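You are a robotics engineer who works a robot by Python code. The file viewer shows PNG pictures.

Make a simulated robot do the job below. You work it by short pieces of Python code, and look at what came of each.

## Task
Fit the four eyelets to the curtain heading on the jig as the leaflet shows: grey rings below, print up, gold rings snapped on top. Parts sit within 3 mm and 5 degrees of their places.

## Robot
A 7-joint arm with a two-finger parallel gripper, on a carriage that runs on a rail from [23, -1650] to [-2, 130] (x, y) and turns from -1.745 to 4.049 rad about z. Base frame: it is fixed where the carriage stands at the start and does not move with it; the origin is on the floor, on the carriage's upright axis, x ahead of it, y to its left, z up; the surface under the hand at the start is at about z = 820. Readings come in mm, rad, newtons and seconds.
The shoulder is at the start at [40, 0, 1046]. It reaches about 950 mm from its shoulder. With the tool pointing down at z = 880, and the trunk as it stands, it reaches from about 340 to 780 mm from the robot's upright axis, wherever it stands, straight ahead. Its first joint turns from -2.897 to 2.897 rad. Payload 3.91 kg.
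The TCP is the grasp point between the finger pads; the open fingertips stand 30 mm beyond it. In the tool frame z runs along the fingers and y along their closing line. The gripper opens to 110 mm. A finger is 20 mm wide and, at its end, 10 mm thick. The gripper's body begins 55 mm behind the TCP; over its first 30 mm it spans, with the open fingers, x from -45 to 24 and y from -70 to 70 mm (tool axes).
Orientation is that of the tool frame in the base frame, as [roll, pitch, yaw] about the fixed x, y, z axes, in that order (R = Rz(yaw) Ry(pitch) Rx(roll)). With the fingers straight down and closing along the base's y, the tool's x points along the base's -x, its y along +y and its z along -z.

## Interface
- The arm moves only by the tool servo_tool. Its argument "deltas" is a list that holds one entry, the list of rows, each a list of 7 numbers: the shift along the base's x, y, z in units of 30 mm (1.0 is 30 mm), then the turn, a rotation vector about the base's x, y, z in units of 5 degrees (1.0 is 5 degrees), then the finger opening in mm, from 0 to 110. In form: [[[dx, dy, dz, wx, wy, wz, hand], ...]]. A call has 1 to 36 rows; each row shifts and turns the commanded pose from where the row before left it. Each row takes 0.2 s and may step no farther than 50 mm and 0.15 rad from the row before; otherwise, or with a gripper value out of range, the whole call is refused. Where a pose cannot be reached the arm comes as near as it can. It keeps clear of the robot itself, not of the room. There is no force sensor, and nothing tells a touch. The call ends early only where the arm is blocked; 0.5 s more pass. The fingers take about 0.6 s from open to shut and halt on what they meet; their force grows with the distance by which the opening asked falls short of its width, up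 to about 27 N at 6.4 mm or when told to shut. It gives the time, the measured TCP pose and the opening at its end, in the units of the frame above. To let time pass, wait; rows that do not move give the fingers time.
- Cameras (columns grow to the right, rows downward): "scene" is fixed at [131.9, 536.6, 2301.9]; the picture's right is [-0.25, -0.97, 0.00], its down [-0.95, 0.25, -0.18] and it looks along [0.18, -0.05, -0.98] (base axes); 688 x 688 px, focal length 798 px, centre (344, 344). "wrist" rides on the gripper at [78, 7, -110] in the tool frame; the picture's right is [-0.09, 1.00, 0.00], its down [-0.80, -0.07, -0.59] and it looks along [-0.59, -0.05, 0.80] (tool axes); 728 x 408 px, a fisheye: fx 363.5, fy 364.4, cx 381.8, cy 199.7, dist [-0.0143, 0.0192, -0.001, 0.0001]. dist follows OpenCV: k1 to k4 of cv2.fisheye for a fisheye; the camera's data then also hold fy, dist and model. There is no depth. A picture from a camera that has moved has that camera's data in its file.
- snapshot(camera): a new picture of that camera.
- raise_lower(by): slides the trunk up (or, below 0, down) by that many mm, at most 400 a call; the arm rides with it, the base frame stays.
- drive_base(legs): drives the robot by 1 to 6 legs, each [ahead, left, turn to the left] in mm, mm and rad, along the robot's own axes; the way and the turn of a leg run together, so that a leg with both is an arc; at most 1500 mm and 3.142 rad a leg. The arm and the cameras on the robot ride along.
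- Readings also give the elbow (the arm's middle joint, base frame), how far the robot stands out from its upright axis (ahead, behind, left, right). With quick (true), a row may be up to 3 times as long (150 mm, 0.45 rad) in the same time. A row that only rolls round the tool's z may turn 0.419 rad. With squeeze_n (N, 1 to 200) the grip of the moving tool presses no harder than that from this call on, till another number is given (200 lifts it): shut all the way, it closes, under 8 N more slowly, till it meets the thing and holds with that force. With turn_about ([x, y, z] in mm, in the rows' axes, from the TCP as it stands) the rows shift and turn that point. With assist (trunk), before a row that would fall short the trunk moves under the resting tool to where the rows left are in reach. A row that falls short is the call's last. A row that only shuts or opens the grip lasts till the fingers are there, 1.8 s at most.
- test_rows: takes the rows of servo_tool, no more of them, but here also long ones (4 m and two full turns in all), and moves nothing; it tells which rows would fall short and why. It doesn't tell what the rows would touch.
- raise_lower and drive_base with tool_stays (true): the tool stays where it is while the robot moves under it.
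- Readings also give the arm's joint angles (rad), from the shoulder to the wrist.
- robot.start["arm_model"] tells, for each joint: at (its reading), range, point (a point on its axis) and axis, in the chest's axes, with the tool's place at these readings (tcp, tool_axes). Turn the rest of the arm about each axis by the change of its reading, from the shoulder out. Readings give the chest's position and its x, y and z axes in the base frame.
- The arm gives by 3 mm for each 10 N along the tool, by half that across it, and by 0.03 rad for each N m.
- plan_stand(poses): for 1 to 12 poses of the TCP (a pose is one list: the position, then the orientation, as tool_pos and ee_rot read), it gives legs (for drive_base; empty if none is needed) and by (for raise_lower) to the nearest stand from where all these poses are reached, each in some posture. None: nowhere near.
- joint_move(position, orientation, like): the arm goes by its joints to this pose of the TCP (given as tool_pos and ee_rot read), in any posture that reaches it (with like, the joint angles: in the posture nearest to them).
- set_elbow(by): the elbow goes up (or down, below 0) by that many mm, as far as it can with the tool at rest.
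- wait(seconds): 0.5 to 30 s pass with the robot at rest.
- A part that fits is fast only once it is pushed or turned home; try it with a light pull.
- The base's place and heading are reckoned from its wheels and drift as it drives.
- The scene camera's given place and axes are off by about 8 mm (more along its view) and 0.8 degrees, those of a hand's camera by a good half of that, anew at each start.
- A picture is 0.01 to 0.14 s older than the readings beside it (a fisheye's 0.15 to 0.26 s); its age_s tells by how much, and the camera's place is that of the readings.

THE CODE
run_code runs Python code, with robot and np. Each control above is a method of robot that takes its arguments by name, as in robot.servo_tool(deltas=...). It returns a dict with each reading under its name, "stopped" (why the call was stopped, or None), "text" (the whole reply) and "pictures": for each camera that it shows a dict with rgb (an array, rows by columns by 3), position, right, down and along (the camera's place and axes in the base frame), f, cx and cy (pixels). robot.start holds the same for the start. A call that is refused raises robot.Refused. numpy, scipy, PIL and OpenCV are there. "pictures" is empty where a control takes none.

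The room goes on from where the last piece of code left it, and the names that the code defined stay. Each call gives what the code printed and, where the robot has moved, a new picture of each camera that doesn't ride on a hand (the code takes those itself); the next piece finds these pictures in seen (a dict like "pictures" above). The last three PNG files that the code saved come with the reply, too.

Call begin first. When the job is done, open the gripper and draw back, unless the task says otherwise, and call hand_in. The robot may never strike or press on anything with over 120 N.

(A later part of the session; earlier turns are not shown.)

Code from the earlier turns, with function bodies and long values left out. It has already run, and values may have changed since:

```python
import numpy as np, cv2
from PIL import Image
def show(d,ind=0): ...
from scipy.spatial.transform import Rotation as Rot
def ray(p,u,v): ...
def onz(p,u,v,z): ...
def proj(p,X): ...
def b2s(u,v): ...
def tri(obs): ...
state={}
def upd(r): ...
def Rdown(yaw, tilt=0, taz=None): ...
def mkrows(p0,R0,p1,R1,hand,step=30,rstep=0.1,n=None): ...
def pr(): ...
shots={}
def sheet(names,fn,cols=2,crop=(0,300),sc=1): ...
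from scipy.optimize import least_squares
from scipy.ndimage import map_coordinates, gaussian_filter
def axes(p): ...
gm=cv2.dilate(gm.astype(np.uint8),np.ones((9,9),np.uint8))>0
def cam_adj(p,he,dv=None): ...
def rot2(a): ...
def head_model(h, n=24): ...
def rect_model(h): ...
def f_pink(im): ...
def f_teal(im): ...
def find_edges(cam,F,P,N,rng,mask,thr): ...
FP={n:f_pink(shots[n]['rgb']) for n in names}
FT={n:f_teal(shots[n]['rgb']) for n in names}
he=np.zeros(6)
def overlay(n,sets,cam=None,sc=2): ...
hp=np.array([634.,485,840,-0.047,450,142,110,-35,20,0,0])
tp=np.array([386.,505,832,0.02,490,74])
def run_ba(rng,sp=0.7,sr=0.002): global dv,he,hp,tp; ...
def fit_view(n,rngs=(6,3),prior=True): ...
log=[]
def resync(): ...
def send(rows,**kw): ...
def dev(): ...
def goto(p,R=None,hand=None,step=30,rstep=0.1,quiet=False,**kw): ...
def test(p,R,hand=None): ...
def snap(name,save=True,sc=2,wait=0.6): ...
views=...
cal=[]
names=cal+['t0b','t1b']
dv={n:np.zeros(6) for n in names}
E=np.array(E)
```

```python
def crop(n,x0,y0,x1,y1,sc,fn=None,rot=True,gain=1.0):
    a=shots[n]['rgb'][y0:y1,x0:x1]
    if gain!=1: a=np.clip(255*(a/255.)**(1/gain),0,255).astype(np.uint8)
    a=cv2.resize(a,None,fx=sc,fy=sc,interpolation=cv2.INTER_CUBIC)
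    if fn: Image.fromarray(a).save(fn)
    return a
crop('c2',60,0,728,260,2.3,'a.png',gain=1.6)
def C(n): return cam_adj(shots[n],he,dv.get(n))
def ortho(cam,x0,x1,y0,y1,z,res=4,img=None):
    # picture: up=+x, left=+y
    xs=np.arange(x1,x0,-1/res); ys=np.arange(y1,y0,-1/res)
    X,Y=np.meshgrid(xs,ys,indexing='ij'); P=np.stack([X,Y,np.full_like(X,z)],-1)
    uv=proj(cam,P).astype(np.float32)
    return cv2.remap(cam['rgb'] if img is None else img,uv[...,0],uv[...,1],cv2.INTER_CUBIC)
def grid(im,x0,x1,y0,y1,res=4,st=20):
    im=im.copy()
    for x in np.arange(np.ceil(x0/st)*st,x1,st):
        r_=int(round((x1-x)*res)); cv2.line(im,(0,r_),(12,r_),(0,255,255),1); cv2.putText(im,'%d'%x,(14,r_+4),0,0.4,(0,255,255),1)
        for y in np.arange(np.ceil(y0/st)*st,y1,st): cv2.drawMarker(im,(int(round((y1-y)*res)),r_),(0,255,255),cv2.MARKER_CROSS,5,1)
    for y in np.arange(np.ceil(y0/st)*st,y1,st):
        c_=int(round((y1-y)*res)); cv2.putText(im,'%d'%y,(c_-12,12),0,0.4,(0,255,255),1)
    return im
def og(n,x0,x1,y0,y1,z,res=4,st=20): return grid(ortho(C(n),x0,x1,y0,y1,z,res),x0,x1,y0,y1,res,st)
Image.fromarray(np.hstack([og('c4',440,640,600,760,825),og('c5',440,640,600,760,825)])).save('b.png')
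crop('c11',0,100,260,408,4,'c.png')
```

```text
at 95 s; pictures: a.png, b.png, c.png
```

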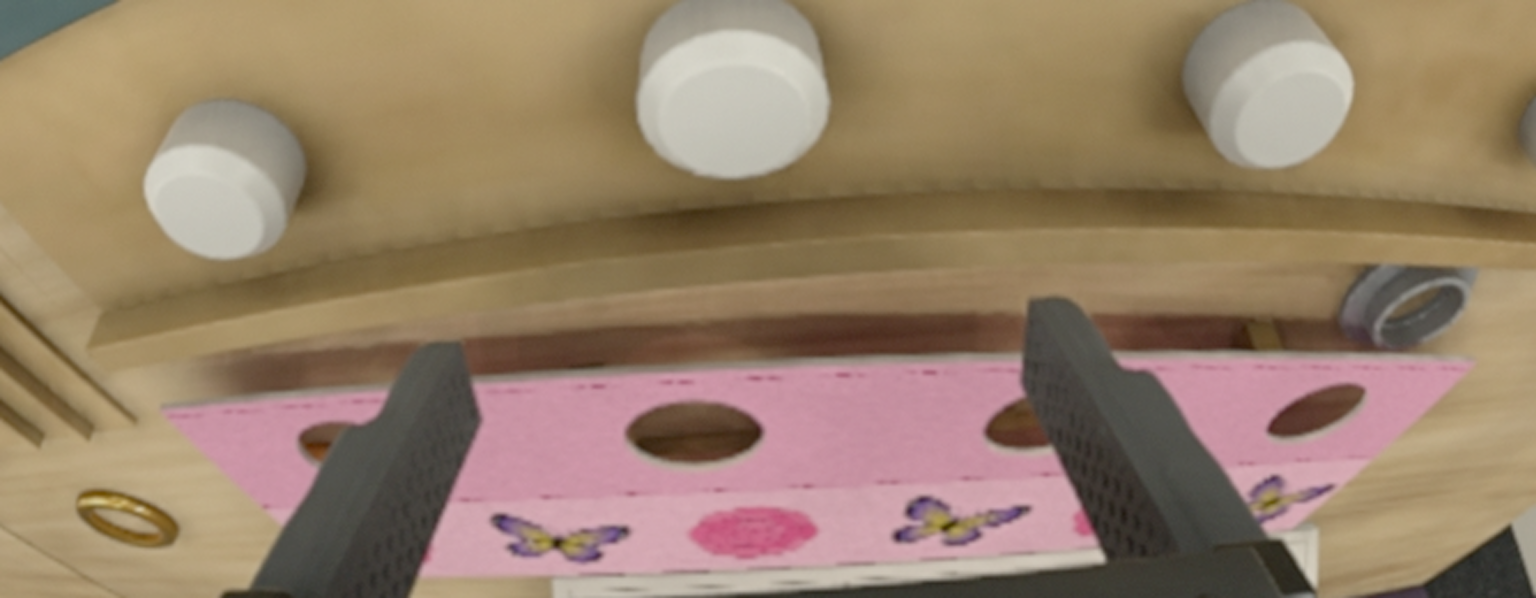

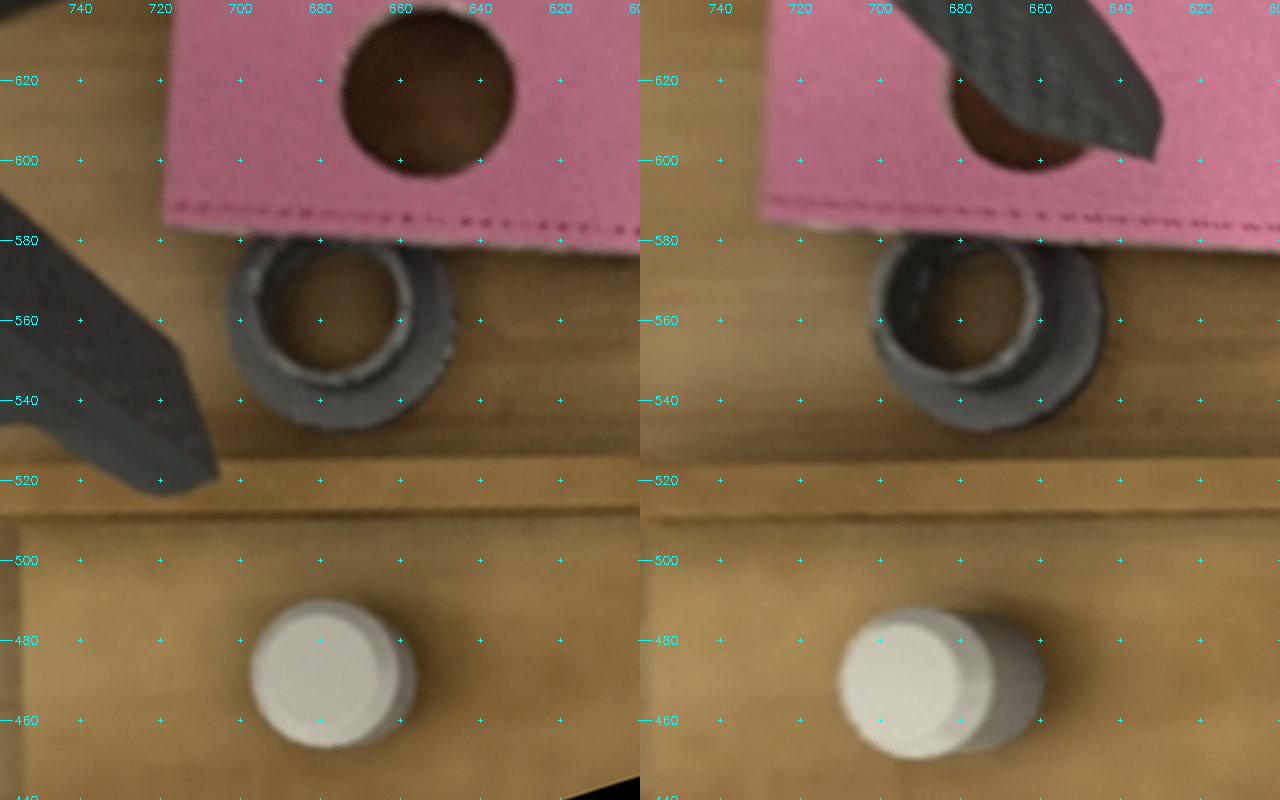

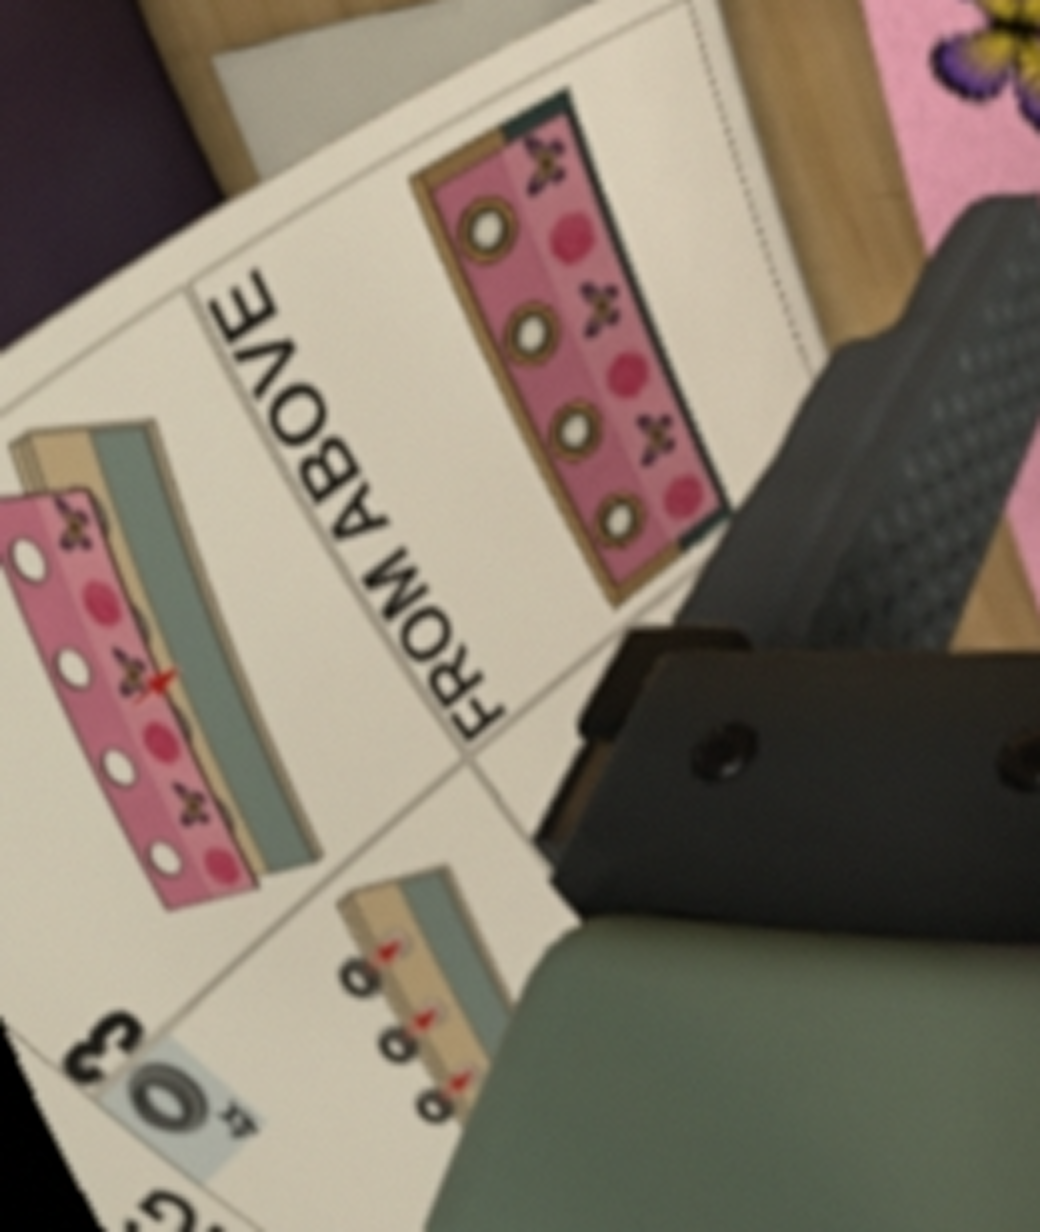

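```python
TH=np.linspace(0,2*np.pi,120,endpoint=False)
def circ(c,r,z,th=TH): return np.c_[c[0]+r*np.cos(th),c[1]+r*np.sin(th),z+0*th]
def f_white(im):
    im=im.astype(float); return (im[...,2]-0.6*im[...,0])
def sil_obs(cam,F,P,rng,mask,thr=3,nd=40,sign=1):
    uv=proj(cam,P); 
    if uv[:,0].max()<0 or uv[:,0].min()>728 or uv[:,1].max()<0 or uv[:,1].min()>408: return np.zeros((0,2)),np.zeros((0,2))
    a=np.linspace(0,2*np.pi,nd,endpoint=False); nn=np.c_[np.cos(a),np.sin(a)]
    q=uv[(uv@nn.T).argmax(0)]
    return edge_search(F,q,nn,rng,mask,thr)
def edge_search(F,q,nn,rng,mask,thr,idx=False):
    ss=np.arange(-rng-1,rng+1.01,0.25); X=q[:,None,:]+ss[None,:,None]*nn[:,None,:]
    H,Wd=F.shape
    ok=(X[...,0].min(1)>1)&(X[...,0].max(1)<Wd-2)&(X[...,1].min(1)>1)&(X[...,1].max(1)<H-2)
    V=map_coordinates(F,[X[...,1],X[...,0]],order=1,mode='nearest')
    if mask is not None: ok&=map_coordinates(mask.astype(float),[X[...,1],X[...,0]],order=0,mode='nearest').max(1)<0.5
    G=gaussian_filter(-(V[:,8:]-V[:,:-8])/2,(0,2)); sg=ss[4:-4]
    i=G.argmax(1); g=G.max(1); ok&=(g>thr)&(i>0)&(i<len(sg)-1)
    i=np.clip(i,1,len(sg)-2); ar=np.arange(len(i)); a,b,c=G[ar,i-1],G[ar,i],G[ar,i+1]
    s_=sg[i]+0.25*0.5*(a-c)/np.minimum(a-2*b+c,-1e-9)
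    if idx: return np.where(ok)[0],(q+s_[:,None]*nn)[ok],nn[ok]
    return (q+s_[:,None]*nn)[ok],nn[ok]
def rob(e,s_=0.5): e=e/s_; return np.sign(e)*np.sqrt(np.log1p(e**2))
def peg_pts(x,k):
    c=x[2*k:2*k+2]; r,z0,z1,r2,z2=x[8:13]
    return np.r_[circ(c,r,z0),circ(c,r,z1),circ(c,r2,z2)]
px=np.array([470.5,670,472,560,473.5,450,475,340,17.2,832,847,14,850.])
CC={n:C(n) for n in names}; FW={n:f_white(shots[n]['rgb']) for n in names}
for rng in (6,3,2):
    obs=[(n,k,*sil_obs(CC[n],FW[n],peg_pts(px,k),rng,gm)) for n in names for k in range(4)]
    obs=[o for o in obs if len(o[2])>5]
    def res(x): return np.concatenate([rob((proj(CC[n],peg_pts(x,k))@nn.T).max(0)-(uv*nn).sum(1)) for n,k,uv,nn in obs])
    sol=least_squares(res,px); px=sol.x; print(len(sol.fun),np.sqrt(np.mean(sol.fun**2)),px)
pegs=px[:8].reshape(4,2)
print(np.diff(pegs,axis=0))
Image.fromarray(np.vstack([overlay(n,[peg_pts(px,k)[::4] for k in range(4)],sc=2)[:420] for n in('c2','c10','c7')])).save('c.png')
# table height from texture agreement
def zscan(na,nb,box,zs):
    out=[]
    for z in zs:
        a,b=[cv2.cvtColor(ortho(C(n),*box,z,2),cv2.COLOR_RGB2GRAY).astype(float) for n in(na,nb)]
        a,b=[gaussian_filter(v,1.5)-gaussian_filter(v,12) for v in(a,b)]
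        out.append(np.corrcoef(a.ravel(),b.ravel())[0,1])
    return np.round(zs[np.argmax(out)],2),round(max(out),2)
zs=np.arange(810,850,0.25)
print('table',zscan('c3','c10',(325,345,400,560),zs),zscan('c0','c11',(528,550,300,400),zs),zscan('c1','c9',(400,520,215,250),zs))
```

```text
1379 0.6481665676190588 [470.14 671.2  471.68 561.1  473.11 450.97 474.55 340.94  17.   831.81 846.23  12.83 850.55]
1406 0.5210699153716111 [470.13 671.21 471.69 561.1  473.11 450.98 474.56 340.94  17.02 831.84 846.22  12.88 850.54]
1388 0.4607281800200928 [470.14 671.2  471.7  561.1  473.11 450.98 474.56 340.94  17.02 831.83 846.21  12.93 850.51]
[[   1.56 -110.1 ]
 [   1.41 -110.12]
 [   1.45 -110.04]]
numpy/lib/_function_base_impl.py:3065: RuntimeWarning: invalid value encountered in divide
  c /= stddev[:, None]
numpy/lib/_function_base_impl.py:3066: RuntimeWarning: invalid value encountered in divide
  c /= stddev[None, :]
table (np.float64(810.0), np.float64(nan)) (np.float64(829.5), np.float64(0.83)) (np.float64(826.25), np.float64(0.74))
at 95 s; pictures: c.png
```

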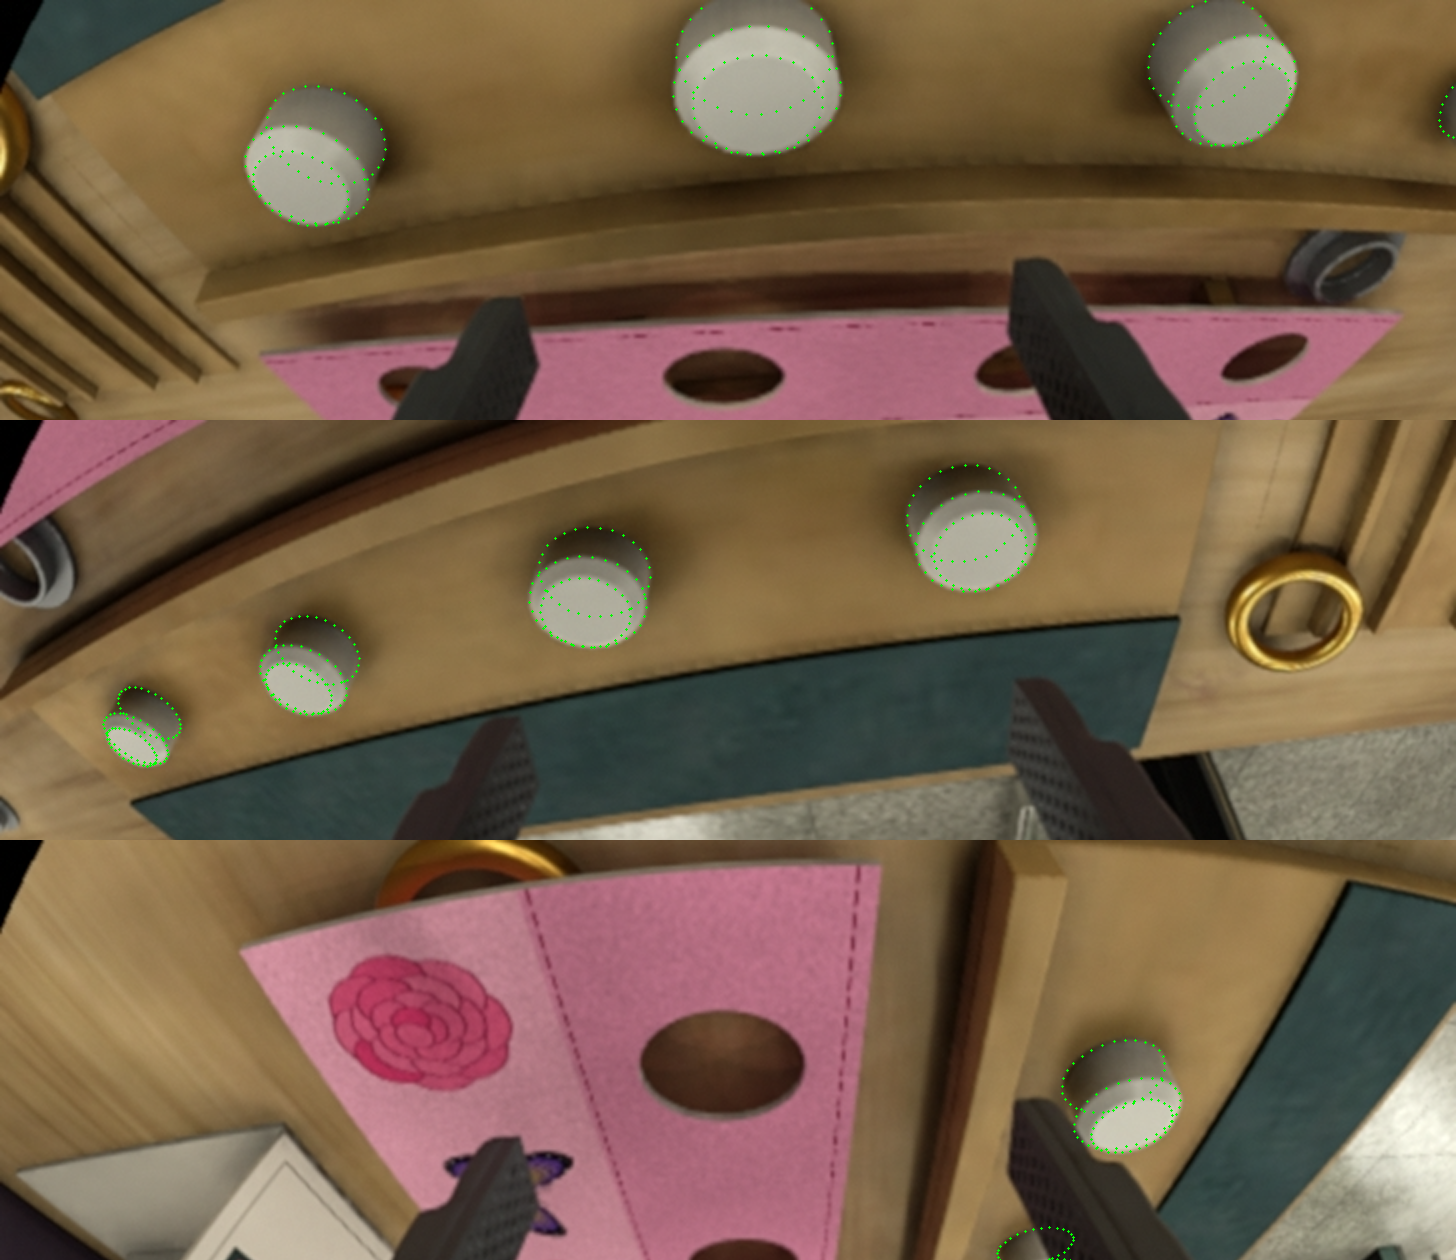

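```python
AM=robot.start['arm_model']; QA=np.array(AM['at']); QR=np.array(AM['range']); PT_=np.array(AM['point']); AX=np.array(AM['axis']); AX/=np.linalg.norm(AX,axis=1)[:,None]
def fk(q,cz=None,pts=False):
    r=state['r']; Rc=np.array(r['chest axes']).T; pc=np.array(r['chest position'],float).copy()
    if cz is not None: pc[2]=cz
    R=Rc.copy(); t=pc.copy(); J=[]
    for i in range(7):
        J.append(R@PT_[i]+t)
        Ri=Rot.from_rotvec(AX[i]*(q[i]-QA[i])).as_matrix()
        t=t+R@(PT_[i]-Ri@PT_[i]); R=R@Ri
    p=R@np.array(AM['tcp'])+t; Rt=R@np.array(AM['tool_axes']).T
    return (p,Rt,np.array(J)) if pts else (p,Rt)
p_,R_=fk(state['q']); print(p_,state['p'],(Rot.from_matrix(R_)*state['R'].inv()).as_rotvec())
def ik(p,R,q0,cz=None,w=0.02):
    Rm=R.as_matrix()
    def res(q):
        a,b=fk(q,cz); return np.r_[(a-p)/1.0,Rot.from_matrix(b@Rm.T).as_rotvec()*300,w*(q-q0)*10]
    s_=least_squares(res,np.clip(q0,QR[:,0]+.03,QR[:,1]-.03),bounds=(QR[:,0]+.02,QR[:,1]-.02))
    return s_.x,np.linalg.norm(s_.fun[:6])
for n,(u,v) in [('c4',(1002/.7-2*728+728,(306-210)/.7)),('c4',(1002/.7-728,(224-210)/.7))]:
    pass
print(onz(C('c4'),703,137,825),onz(C('c4'),703,20,825))
print(onz(C('c3'),671,183,825))
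Image.fromarray(np.hstack([og('c4',280,640,760,1000,823,2,40),og('c9',280,640,760,1000,823,2,40),og('c12',280,640,760,1000,823,2,40)])).save('b.png')
```

```text
[561.56 481.37 920.41] [561.9 481.2 920.7] [ 0.  0. -0.]
[447.79 931.9  825.  ] [346.3  859.69 825.  ]
[583.11 829.55 825.  ]
at 95 s; pictures: b.png
```

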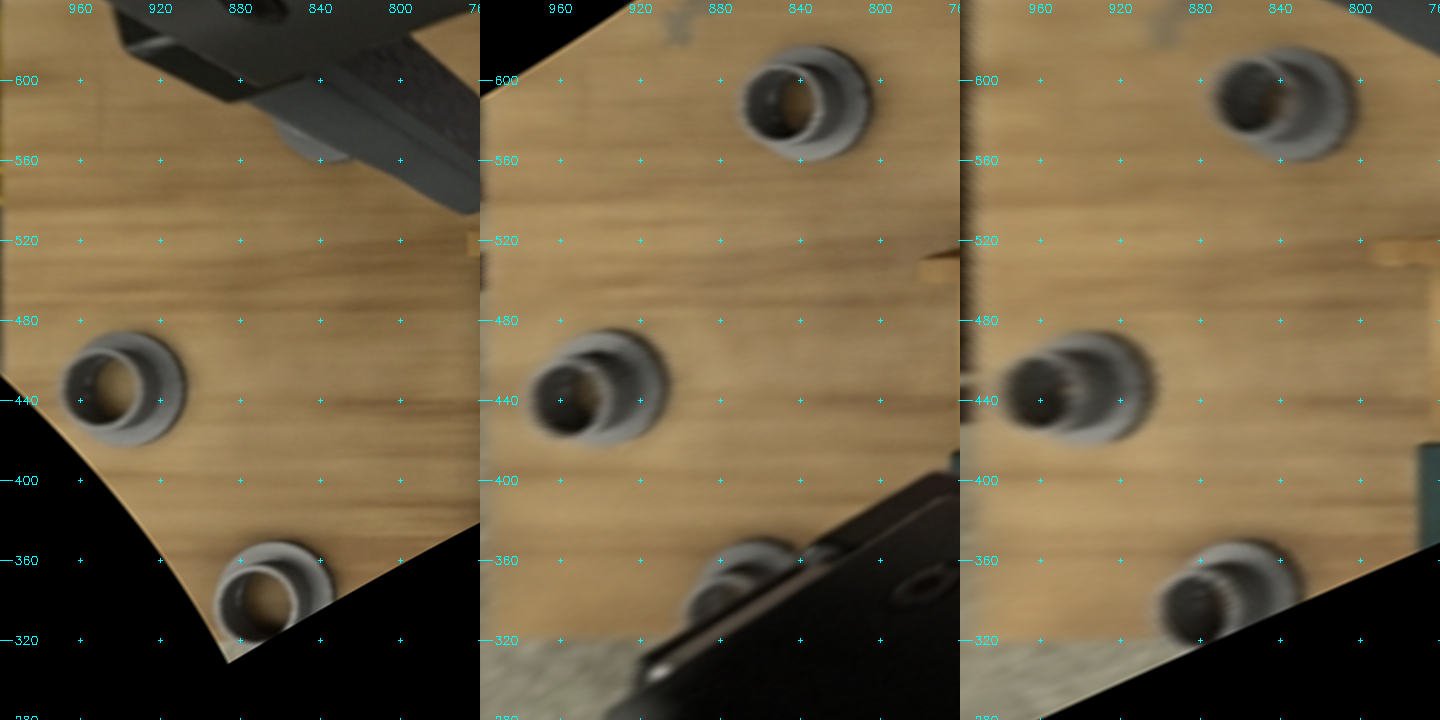

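```python
Mn=np.array([[-0.0883,0.9961,0.0003],[-0.8012,-0.0709,-0.5942],[-0.5919,-0.0527,0.8043]]).T; U,_,Vt=np.linalg.svd(Mn); Mn=U@Vt
Pn=np.array([78.12,6.95,-109.6])
toolcam=dict(shots['c0']); toolcam['position']=Pn; toolcam['right'],toolcam['down'],toolcam['along']=Mn.T; toolcam=cam_adj(toolcam,he)
def toolpose(w):
    A=axes(w); U,_,Vt=np.linalg.svd(A); Rt=(U@Vt)@Mn.T
    return np.array(w['position'])-Rt@Pn,Rot.from_matrix(Rt)
goto([540,560,1000],Rdown(-100,10,80),hand=60)
w=snap('f60',False)
def fingerview(w,side,res=10):
    xs=np.arange(-25,25,1/res); zs=np.arange(-30,45,1/res); Z,X=np.meshgrid(zs,xs,indexing='ij')
    P=np.stack([X,np.full_like(X,side*w['gap']/2),Z],-1); uv=proj(toolcam,P).astype(np.float32)
    im=cv2.remap(w['rgb'],uv[...,0],uv[...,1],cv2.INTER_CUBIC); im=(255*(im/255.)**0.6).astype(np.uint8)
    for x in(-10,0,10):
        for z in(-20,-10,0,10,20,30,40): cv2.drawMarker(im,(int((x+25)*res),int((z+30)*res)),(0,255,0),cv2.MARKER_CROSS,7,1)
    return im
Image.fromarray(np.hstack([fingerview(shots['c0'],-1),fingerview(shots['c0'],1),fingerview(w,-1),fingerview(w,1)])).resize((1600,600)).save('a.png')
Image.fromarray(w['rgb']).resize((1456,816),Image.LANCZOS).save('b.png')
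def tpose(c,z,tilt,az,top=True,lead=0):
    R=Rdown(az-180 if top else az,tilt,az)
    k=np.array([(-10 if top else 10)*(1 if tilt>0 else 0),0,30.])
    u=np.array([np.cos(np.radians(az)),np.sin(np.radians(az))])
    return np.r_[np.array(c)+lead*u,z]-R.apply(k),R
G={1:np.array([588.,833]),2:np.array([446.,935]),3:np.array([341.,861]),4:np.array([561.,674])}
for g,az in[(1,50),(1,60),(1,65),(1,70),(2,70),(2,80),(3,80)]:
    for tilt in(45,50):
        p,R=tpose(G[g],824,tilt,az); q,e=ik(p,R,state['q']); print(g,az,tilt,q,round(e,1),test(p,R)[:150])
```

```text
t 96.5 p [ 542.2  560.4 1002. ] dev [2.2 0.4 2. ] [-4.56  0.22 -5.36] gap 60.5 q [-0.1   0.82 -0.66  1.22  0.65  1.18  2.03] cz 1046.9
1 50 45 [-0.18  1.36 -0.61  0.69  0.97  0.46  2.7 ] 0.0 every row is in reach
1 50 50 [-0.17  1.31 -0.48  0.82  1.09  0.29  2.46] 0.0 every row is in reach
1 60 45 [-0.09  1.35 -0.45  0.65  1.01  0.51  2.4 ] 0.0 every row is in reach
1 60 50 [-0.06  1.29 -0.3   0.79  1.15  0.36  2.13] 0.0 every row is in reach
1 65 45 [-0.05  1.37 -0.4   0.61  1.02  0.56  2.29] 0.0 every row is in reach
1 65 50 [-0.02  1.31 -0.27  0.75  1.17  0.43  2.02] 0.0 every row is in reach
1 70 45 [-0.01  1.4  -0.37  0.53  1.02  0.63  2.22] 0.0 every row is in reach
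1 70 50 [ 0.01  1.33 -0.25  0.69  1.16  0.51  1.96] 0.0 every row is in reach
2 70 45 [-0.29  1.38 -0.47  0.6   0.97  0.52  2.49] 0.0 every row is in reach
2 70 50 [-0.27  1.31 -0.32  0.75  1.09  0.35  2.22] 0.0 every row is in reach
2 80 45 [-0.21  1.42 -0.38  0.48  0.98  0.64  2.29] 0.0 every row is in reach
2 80 50 [-0.19  1.35 -0.24  0.66  1.11  0.49  2.03] 0.0 every row is in reach
3 80 45 [-0.45  1.03 -0.41  1.37  1.72  0.45  1.47] 0.0 every row is in reach
3 80 50 [-0.58  1.09 -0.63  1.43  2.07  0.61  1.3 ] 0.0 every row is in reach
at 97 s; pictures: scene, a.png, b.png
```

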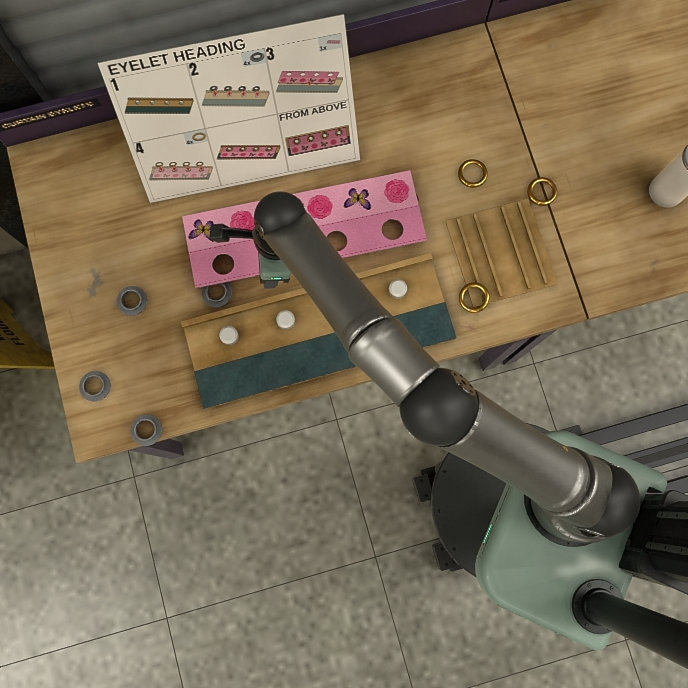

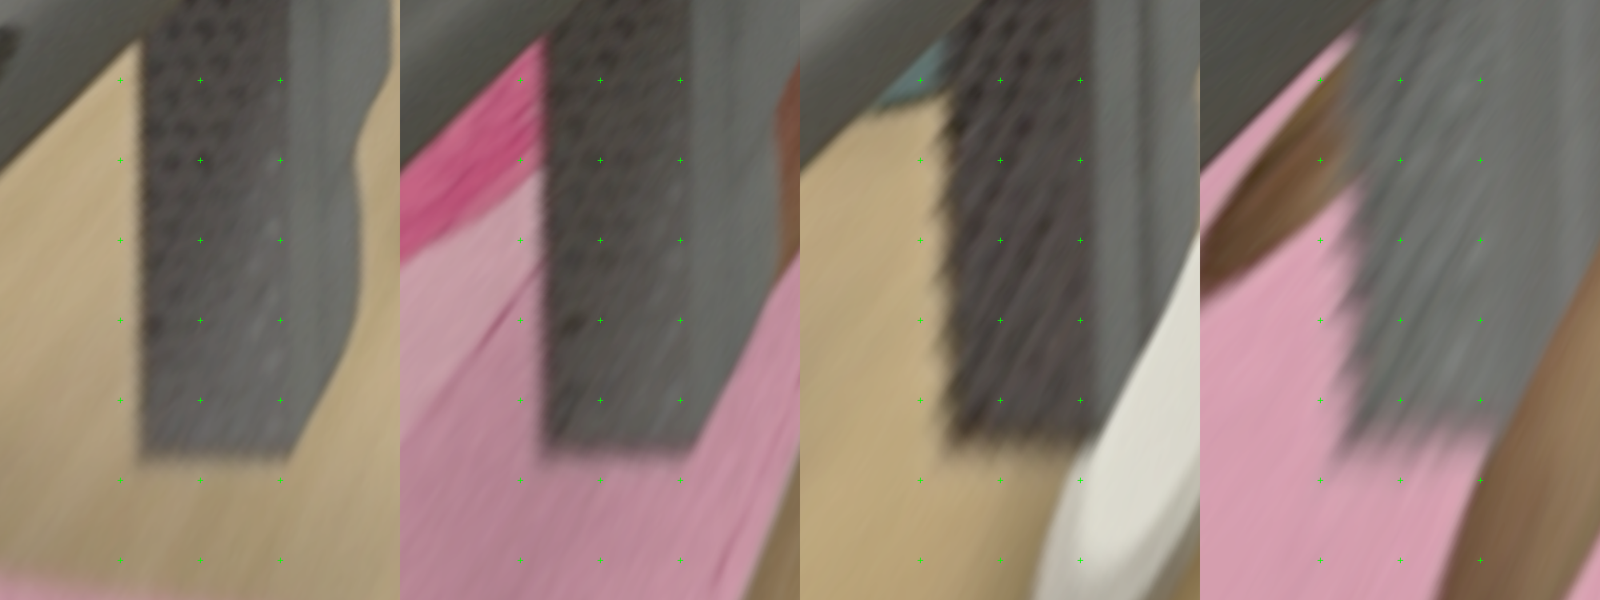

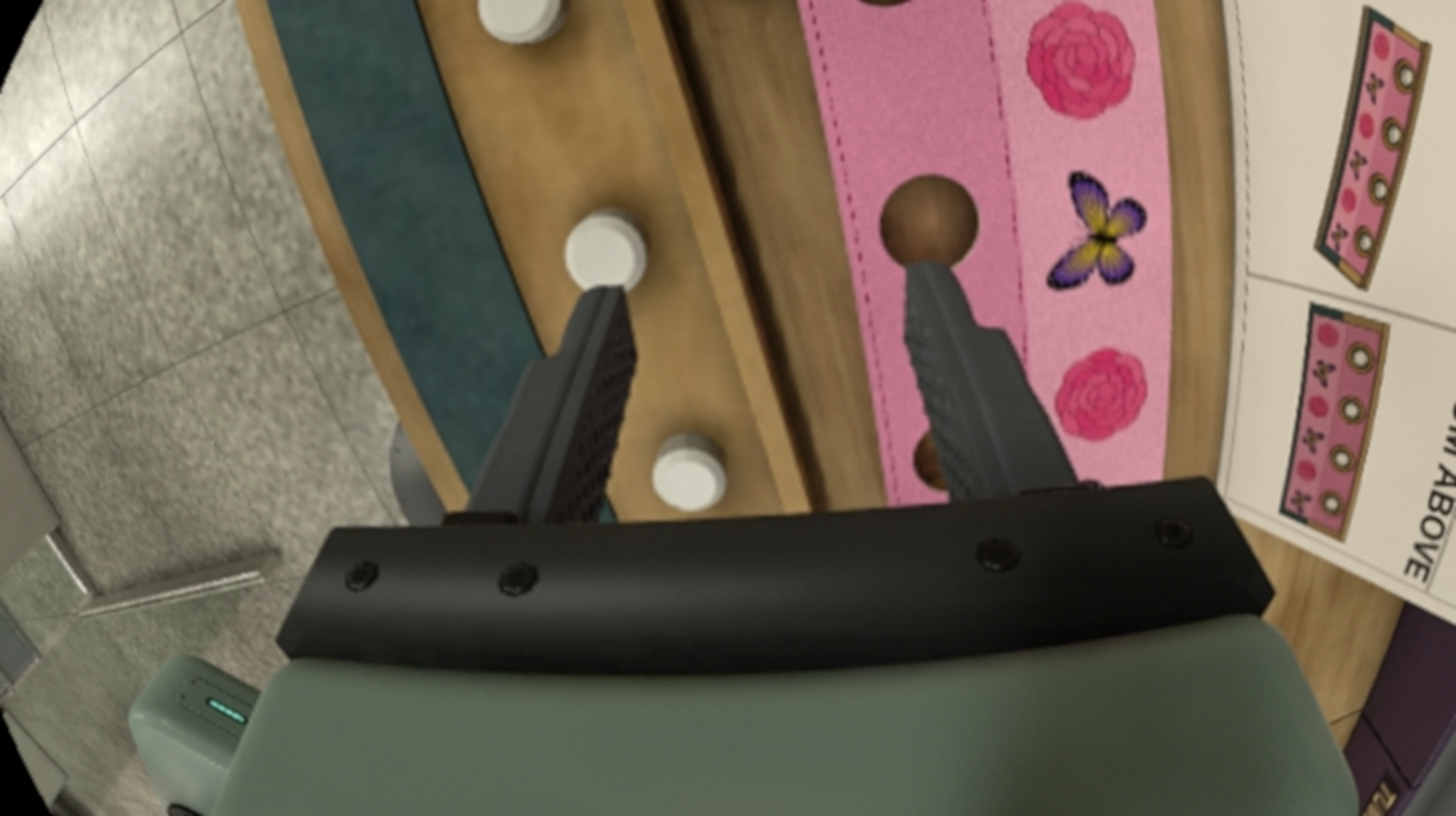

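```python
p,R=tpose(G[1],930,47,58); print(test(p,R))
goto(p,R,hand=70); snap('g1a')
p,R=tpose(G[1],860,47,58)
goto(p,R,hand=70,step=20); snap('g1b'); print(state['r']['elbow'])
```

```text
every row is in reach
t 99.3 p [582.4 819.7 960.8] dev [ 2.41 -0.48  3.03] [ 4.19  3.47 -2.73] gap 70.6 q [-0.13  1.2  -0.55  0.71  1.    0.59  2.5 ] cz 1047.0
t 101.0 p [579.3 819.  890.3] dev [-0.69 -1.18  2.53] [ 5.88  2.41 -0.73] gap 70.6 q [-0.13  1.27 -0.5   0.75  1.09  0.49  2.38] cz 1042.5
[236.9, 465.7, 1127.7]
at 102 s; pictures: scene, g1a.png, g1b.png
```

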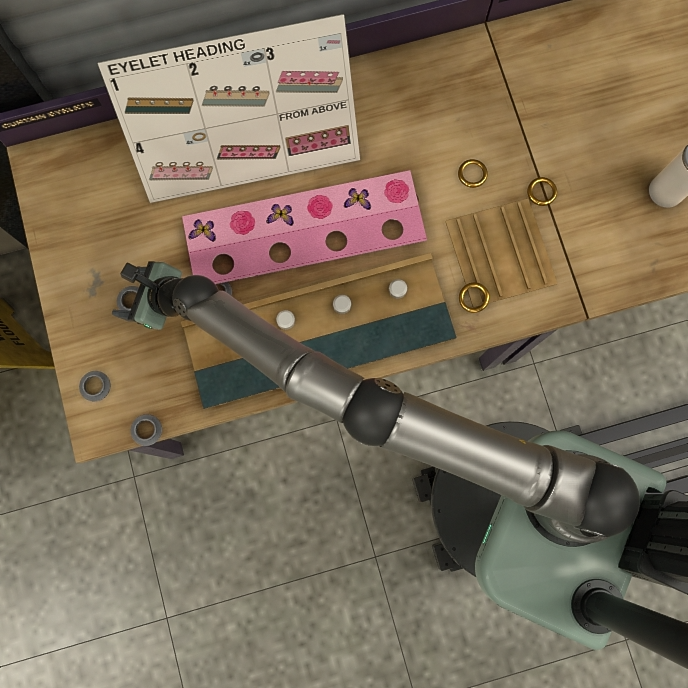

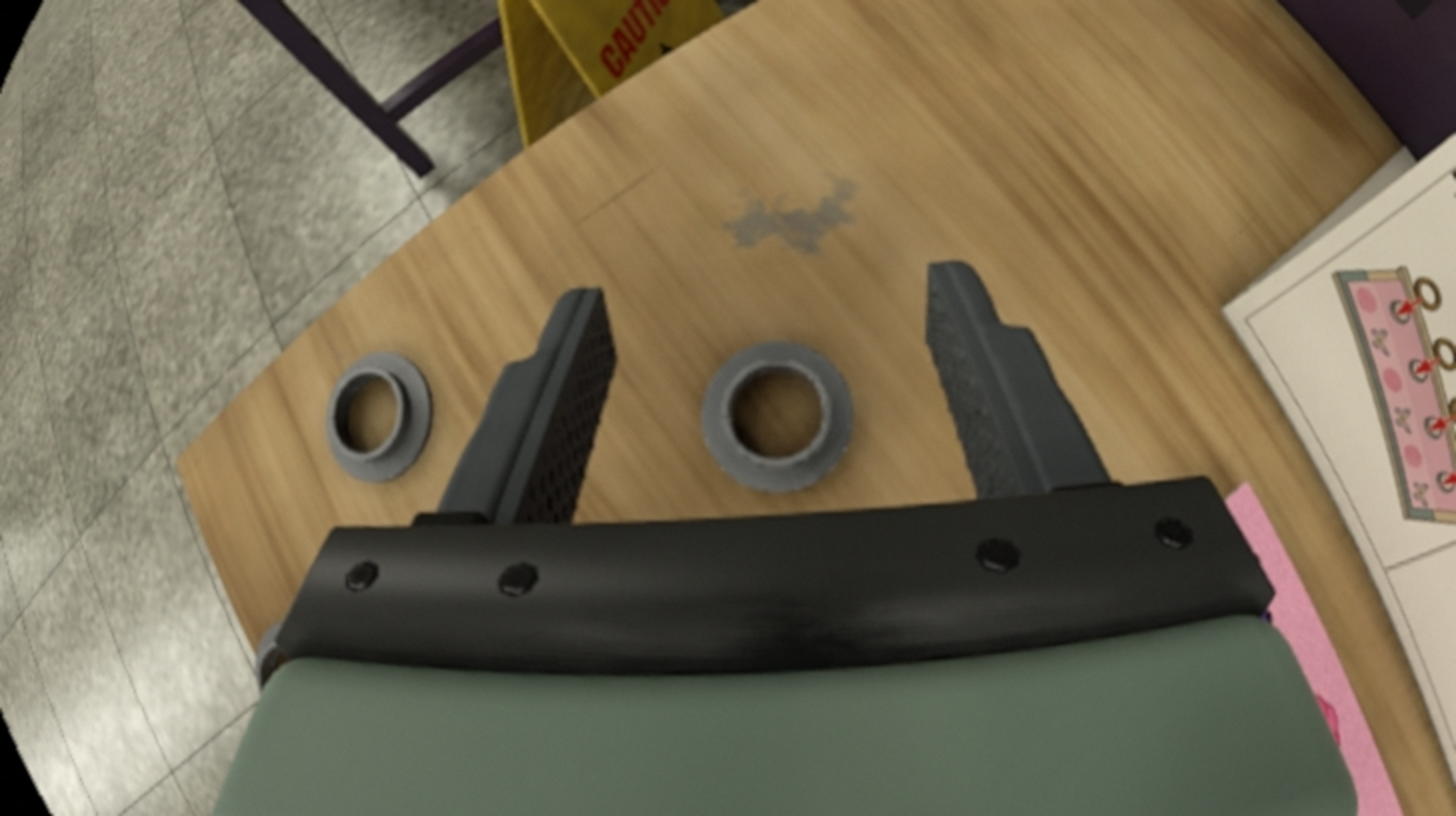

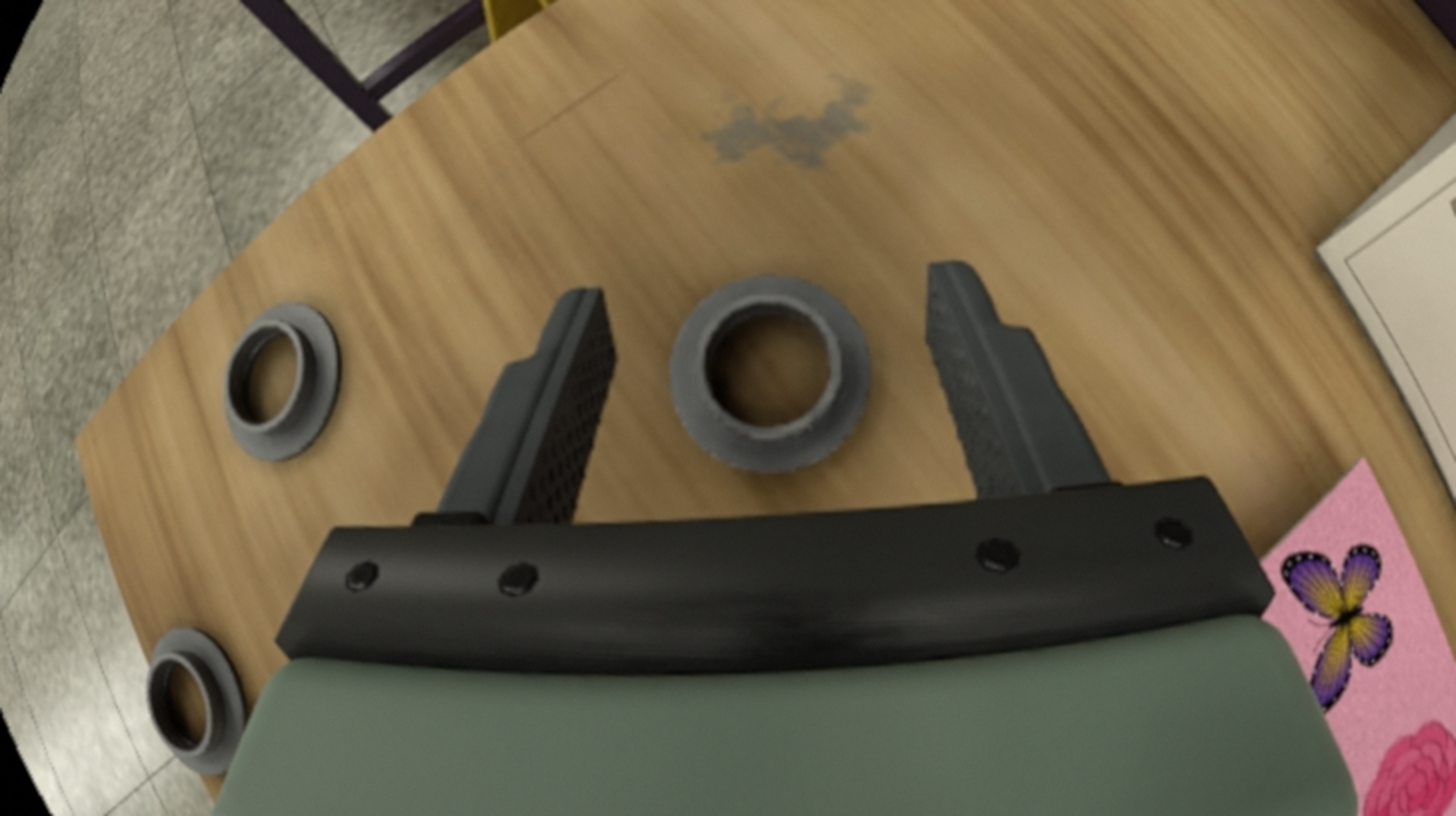

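```python
def gmask(w):
    # mask of gripper for this opening
    m=np.zeros((408,728),np.uint8); g=w['gap']/2
    for s_ in(-1,1):
        P=np.array([[x,s_*(g+y),z] for x in(-11,11) for y,z in[(0,31),(12,31),(15,-5),(22,-8),(26,-55),(0,-55)]])
        cv2.fillConvexPoly(m,cv2.convexHull(np.round(proj(toolcam,P)).astype(np.int32)),1)
    cv2.fillPoly(m,[np.array([[130,258],[330,254],[480,244],[640,230],[728,408],[60,408]])],1)
    return m>0
def grey_pts(c,g):
    rf,zf,rb,zb,z0=g[:5]
    return np.r_[circ(c,rf,z0),circ(c,rf,zf),circ(c,rb,zb)]
gp=np.array([28.5,822.5,20,833,819.8]); 
vs=['g1a','g1b','c4','c9','c12','c3','c10','c5','c1']
for n in vs: CC[n]=C(n); FW[n]=f_white(shots[n]['rgb'])
x=np.r_[G[1],G[2],G[3],gp[:4]]
for rng in(5,3,2):
    obs=[(n,k,*sil_obs(CC[n],FW[n],grey_pts(x[2*k:2*k+2],np.r_[x[6:],819.8]),rng,gmask(shots[n]),thr=2)) for n in vs for k in range(3)]
    obs=[o for o in obs if len(o[2])>10]
    def res(x): return np.concatenate([rob((proj(CC[n],grey_pts(x[2*k:2*k+2],np.r_[x[6:],819.8]))@nn.T).max(0)-(uv*nn).sum(1)) for n,k,uv,nn in obs])
    sol=least_squares(res,x); x=sol.x; print(len(sol.fun),np.sqrt(np.mean(sol.fun**2)),x)
gp[:4]=x[6:]
for k in range(3): G[k+1]=x[2*k:2*k+2]
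a=overlay('g1b',[grey_pts(G[k],gp)[::5] for k in(1,2,3)],sc=4)
Image.fromarray(a[500:1000,400:1850]).save('a.png')
Image.fromarray(np.hstack([og('g1b',550,630,795,875,833,8,10),og('g1b',410,490,895,975,833,8,10)])).save('b.png')
print('table',zscan('g1a','g1b',(600,660,865,925),zs),zscan('g1b','c12',(600,650,865,925),zs))
```

```text
438 1.0319967425270047 [588.64 836.27 445.36 939.06 339.63 864.62  27.8  824.08  18.76 833.86]
443 0.9710511813598196 [588.47 835.97 445.29 939.12 339.36 864.79  28.21 823.62  18.32 834.33]
414 0.9139479312763228 [588.43 835.81 445.31 939.13 339.28 864.75  28.19 823.77  18.59 834.25]
table (np.float64(811.5), np.float64(0.94)) (np.float64(820.75), np.float64(0.49))
at 102 s; pictures: a.png, b.png
```

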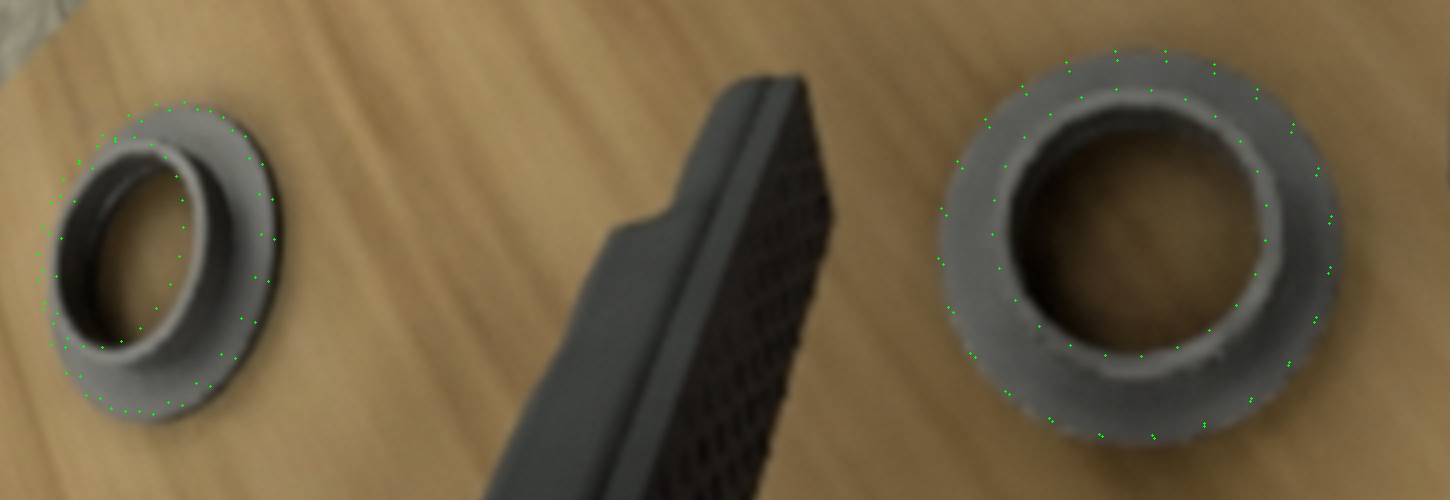

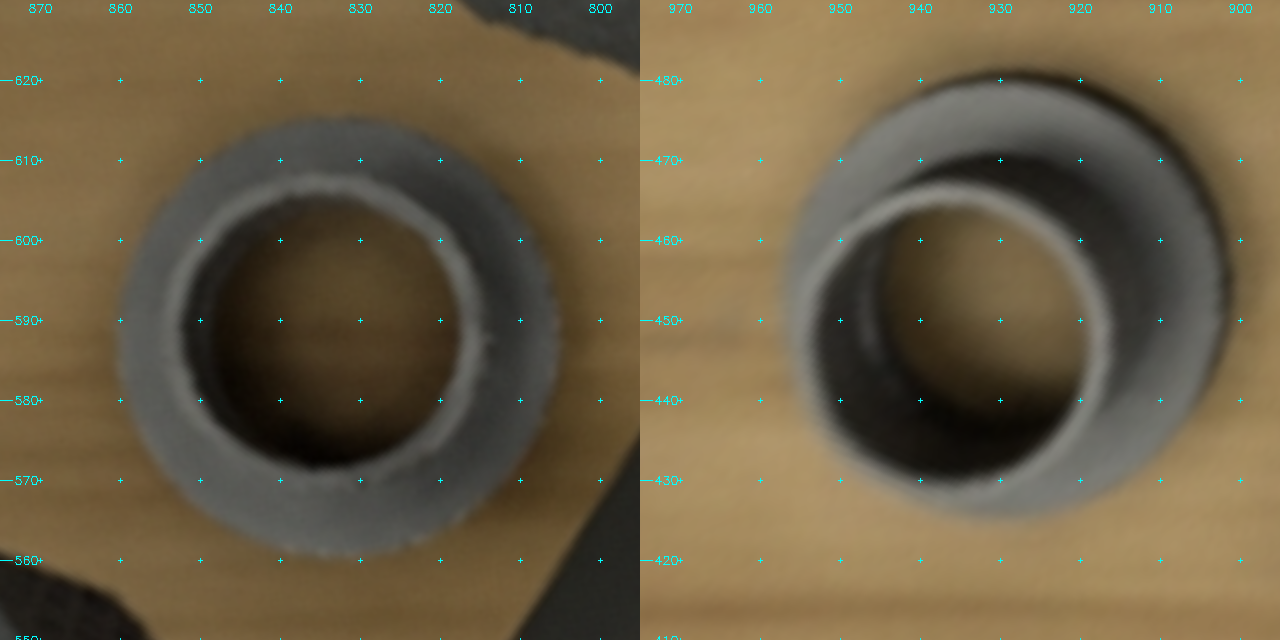

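```python
def gray(w): return cv2.cvtColor(w['rgb'],cv2.COLOR_RGB2GRAY).astype(float)
TH2=np.linspace(0,2*np.pi,72,endpoint=False)
def rim_score(cam,Gy,c,r,z,mask=None,d=1.8):
    v=[]
    for rr in(r-d,r,r+d):
        uv=proj(cam,circ(c,rr,z,TH2)); v.append(map_coordinates(Gy,[uv[:,1],uv[:,0]],order=3,mode='nearest',prefilter=False))
    s_=v[1]-0.5*(v[0]+v[2])
    uv=proj(cam,circ(c,r,z,TH2))
    ok=(uv[:,0]>1)&(uv[:,0]<726)&(uv[:,1]>1)&(uv[:,1]<406)
    if mask is not None: ok&=map_coordinates(mask.astype(float),[uv[:,1],uv[:,0]],order=0,mode='nearest')<0.5
    return (s_*ok).mean()
from scipy.optimize import minimize
def fit_rim(n,c0,z=832,r=19,R=6,free_r=False,cam=None):
    cam=cam or C(n); Gy=gray(shots[n]); m=gmask(shots[n])
    best=max(((rim_score(cam,Gy,c0+np.array([a,b]),r,z,m),a,b) for a in np.arange(-R,R+.1,1) for b in np.arange(-R,R+.1,1)))
    x0=np.r_[c0+np.array(best[1:]),r]
    s_=minimize(lambda x:-rim_score(cam,Gy,x[:2],x[2] if free_r else r,z,m),x0,method='Nelder-Mead',options=dict(initial_simplex=np.r_[[x0],x0+0.5*np.eye(3)],xatol=.02,fatol=.001))
    return s_.x,-s_.fun
for k in(1,2,3):
    ob=[]
    for n in['g1a','g1b','c4','c9','c3','c10']:
        x,sc=fit_rim(n,G[k],free_r=True)
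        if sc>3: print(k,n,x,round(sc,1),C(n)['position']); ob.append((C(n),*proj(C(n),np.r_[x[:2],832])))
    print(tri(ob))
print(fit_view('g1b')[:3]*1000,fit_view('g1b')[3:])
a=overlay('g1b',[head_model(hp)[0]],sc=4); Image.fromarray(a[800:,2300:]).save('a.png')
```

```text
1 g1a [588.42 836.54  18.64] 25.5 [ 573.58  792.21 1094.32]
1 g1b [588.75 834.98  18.65] 31.2 [ 571.98  790.72 1024.01]
1 c9 [588.41 836.25  18.73] 13.3 [ 608.06  427.67 1092.89]
1 c3 [587.67 835.74  18.75] 9.9 [ 399.92  507.14 1121.29]
(array([588.37, 835.94, 831.86]), [array([0.4, 0.7]), array([-1.6, -0.9]), array([ 0.2, -0.1]), array([-0.1,  0.4])])
2 g1a [445.72 938.82  18.74] 26.6 [ 573.58  792.21 1094.32]
2 g1b [446.44 936.99  18.68] 31.7 [ 571.98  790.72 1024.01]
2 c4 [445.62 938.35  18.77] 15.1 [ 452.    581.97 1098.29]
2 c9 [445.32 939.5   18.83] 7.3 [ 608.06  427.67 1092.89]
(array([445.84, 938.09, 832.18]), [array([0.3, 0.6]), array([-1.2, -0.8]), array([-0.1,  0.2]), array([ 0.2, -0.3])])
3 g1b [339.98 861.11  19.79] 12.1 [ 571.98  790.72 1024.01]
3 c4 [340.4  862.84  18.77] 22.0 [ 452.    581.97 1098.29]
3 c10 [340.07 862.1   18.65] 4.9 [ 593.66  384.23 1007.37]
(array([340.78, 861.14, 832.76]), [array([-0.2, -0.3]), array([-0.5, -0.4]), array([-0.2,  0.2])])
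[ 1.17 -0.04 -0.7 ] [-0.06  0.45 -0.27]
at 102 s; pictures: a.png
```

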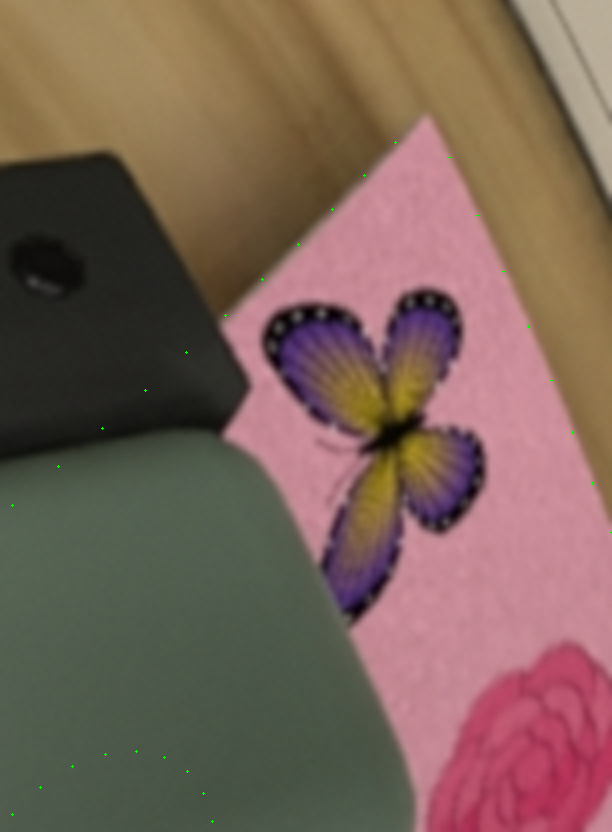

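```python
G[1]=np.array([588.4,835.9]); G[2]=np.array([445.8,938.2]); G[3]=np.array([340.4,862.3])
def corner(w,top=True,k=None):
    p,R=toolpose(w); return p+R.apply(np.array([-9.7 if top else 9.7,0,30.]) if k is None else k)
def perr(w):
    p,R=toolpose(w); return p-w['cp'],(R*w['cR'].inv()).as_rotvec()*1000
for n in('g1a','g1b'): print(perr(shots[n]),corner(shots[n]))
p,R=tpose(G[1],838,47,58)
goto(p,R,step=10); w=snap('g1c',False); print(perr(w),corner(w),fit_rim('g1c',G[1],r=18.7))
p,R=tpose(G[1],827,47,58)
goto(p,R,step=6); w=snap('g1d'); print(perr(w),corner(w),fit_rim('g1d',G[1],r=18.7))
```

```text
(array([ 2.33, -1.13,  2.03]), array([ 4.38,  3.54, -1.3 ])) [590.36 832.15 932.28]
(array([ 0.75, -2.79,  1.7 ]), array([ 3.23,  3.46, -1.49])) [588.78 830.46 861.94]
t 102.7 p [579.8 821.4 868. ] dev [-0.59 -1.68  2.23] [ 6.36  1.3  -0.46] gap 70.6 q [-0.12  1.31 -0.48  0.72  1.09  0.47  2.38] cz 1042.5
(array([-0.05, -1.31,  0.83]), array([ 3.83,  2.79, -2.06])) [588.41 834.85 839.07] (array([588.94, 836.13,  18.89]), np.float64(32.790634372736726))
t 104.0 p [579.5 823.3 856.5] dev [-0.89  0.22  1.73] [4.19 3.48 1.27] gap 70.6 q [-0.12  1.33 -0.48  0.7   1.09  0.46  2.37] cz 1042.5
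(array([-0.9 , -0.33,  0.47]), array([ 5.13,  1.28, -0.15])) [587.57 835.89 827.75] (array([588.01, 836.04,  18.87]), np.float64(39.65646572753079))
at 105 s; pictures: scene, g1d.png
```

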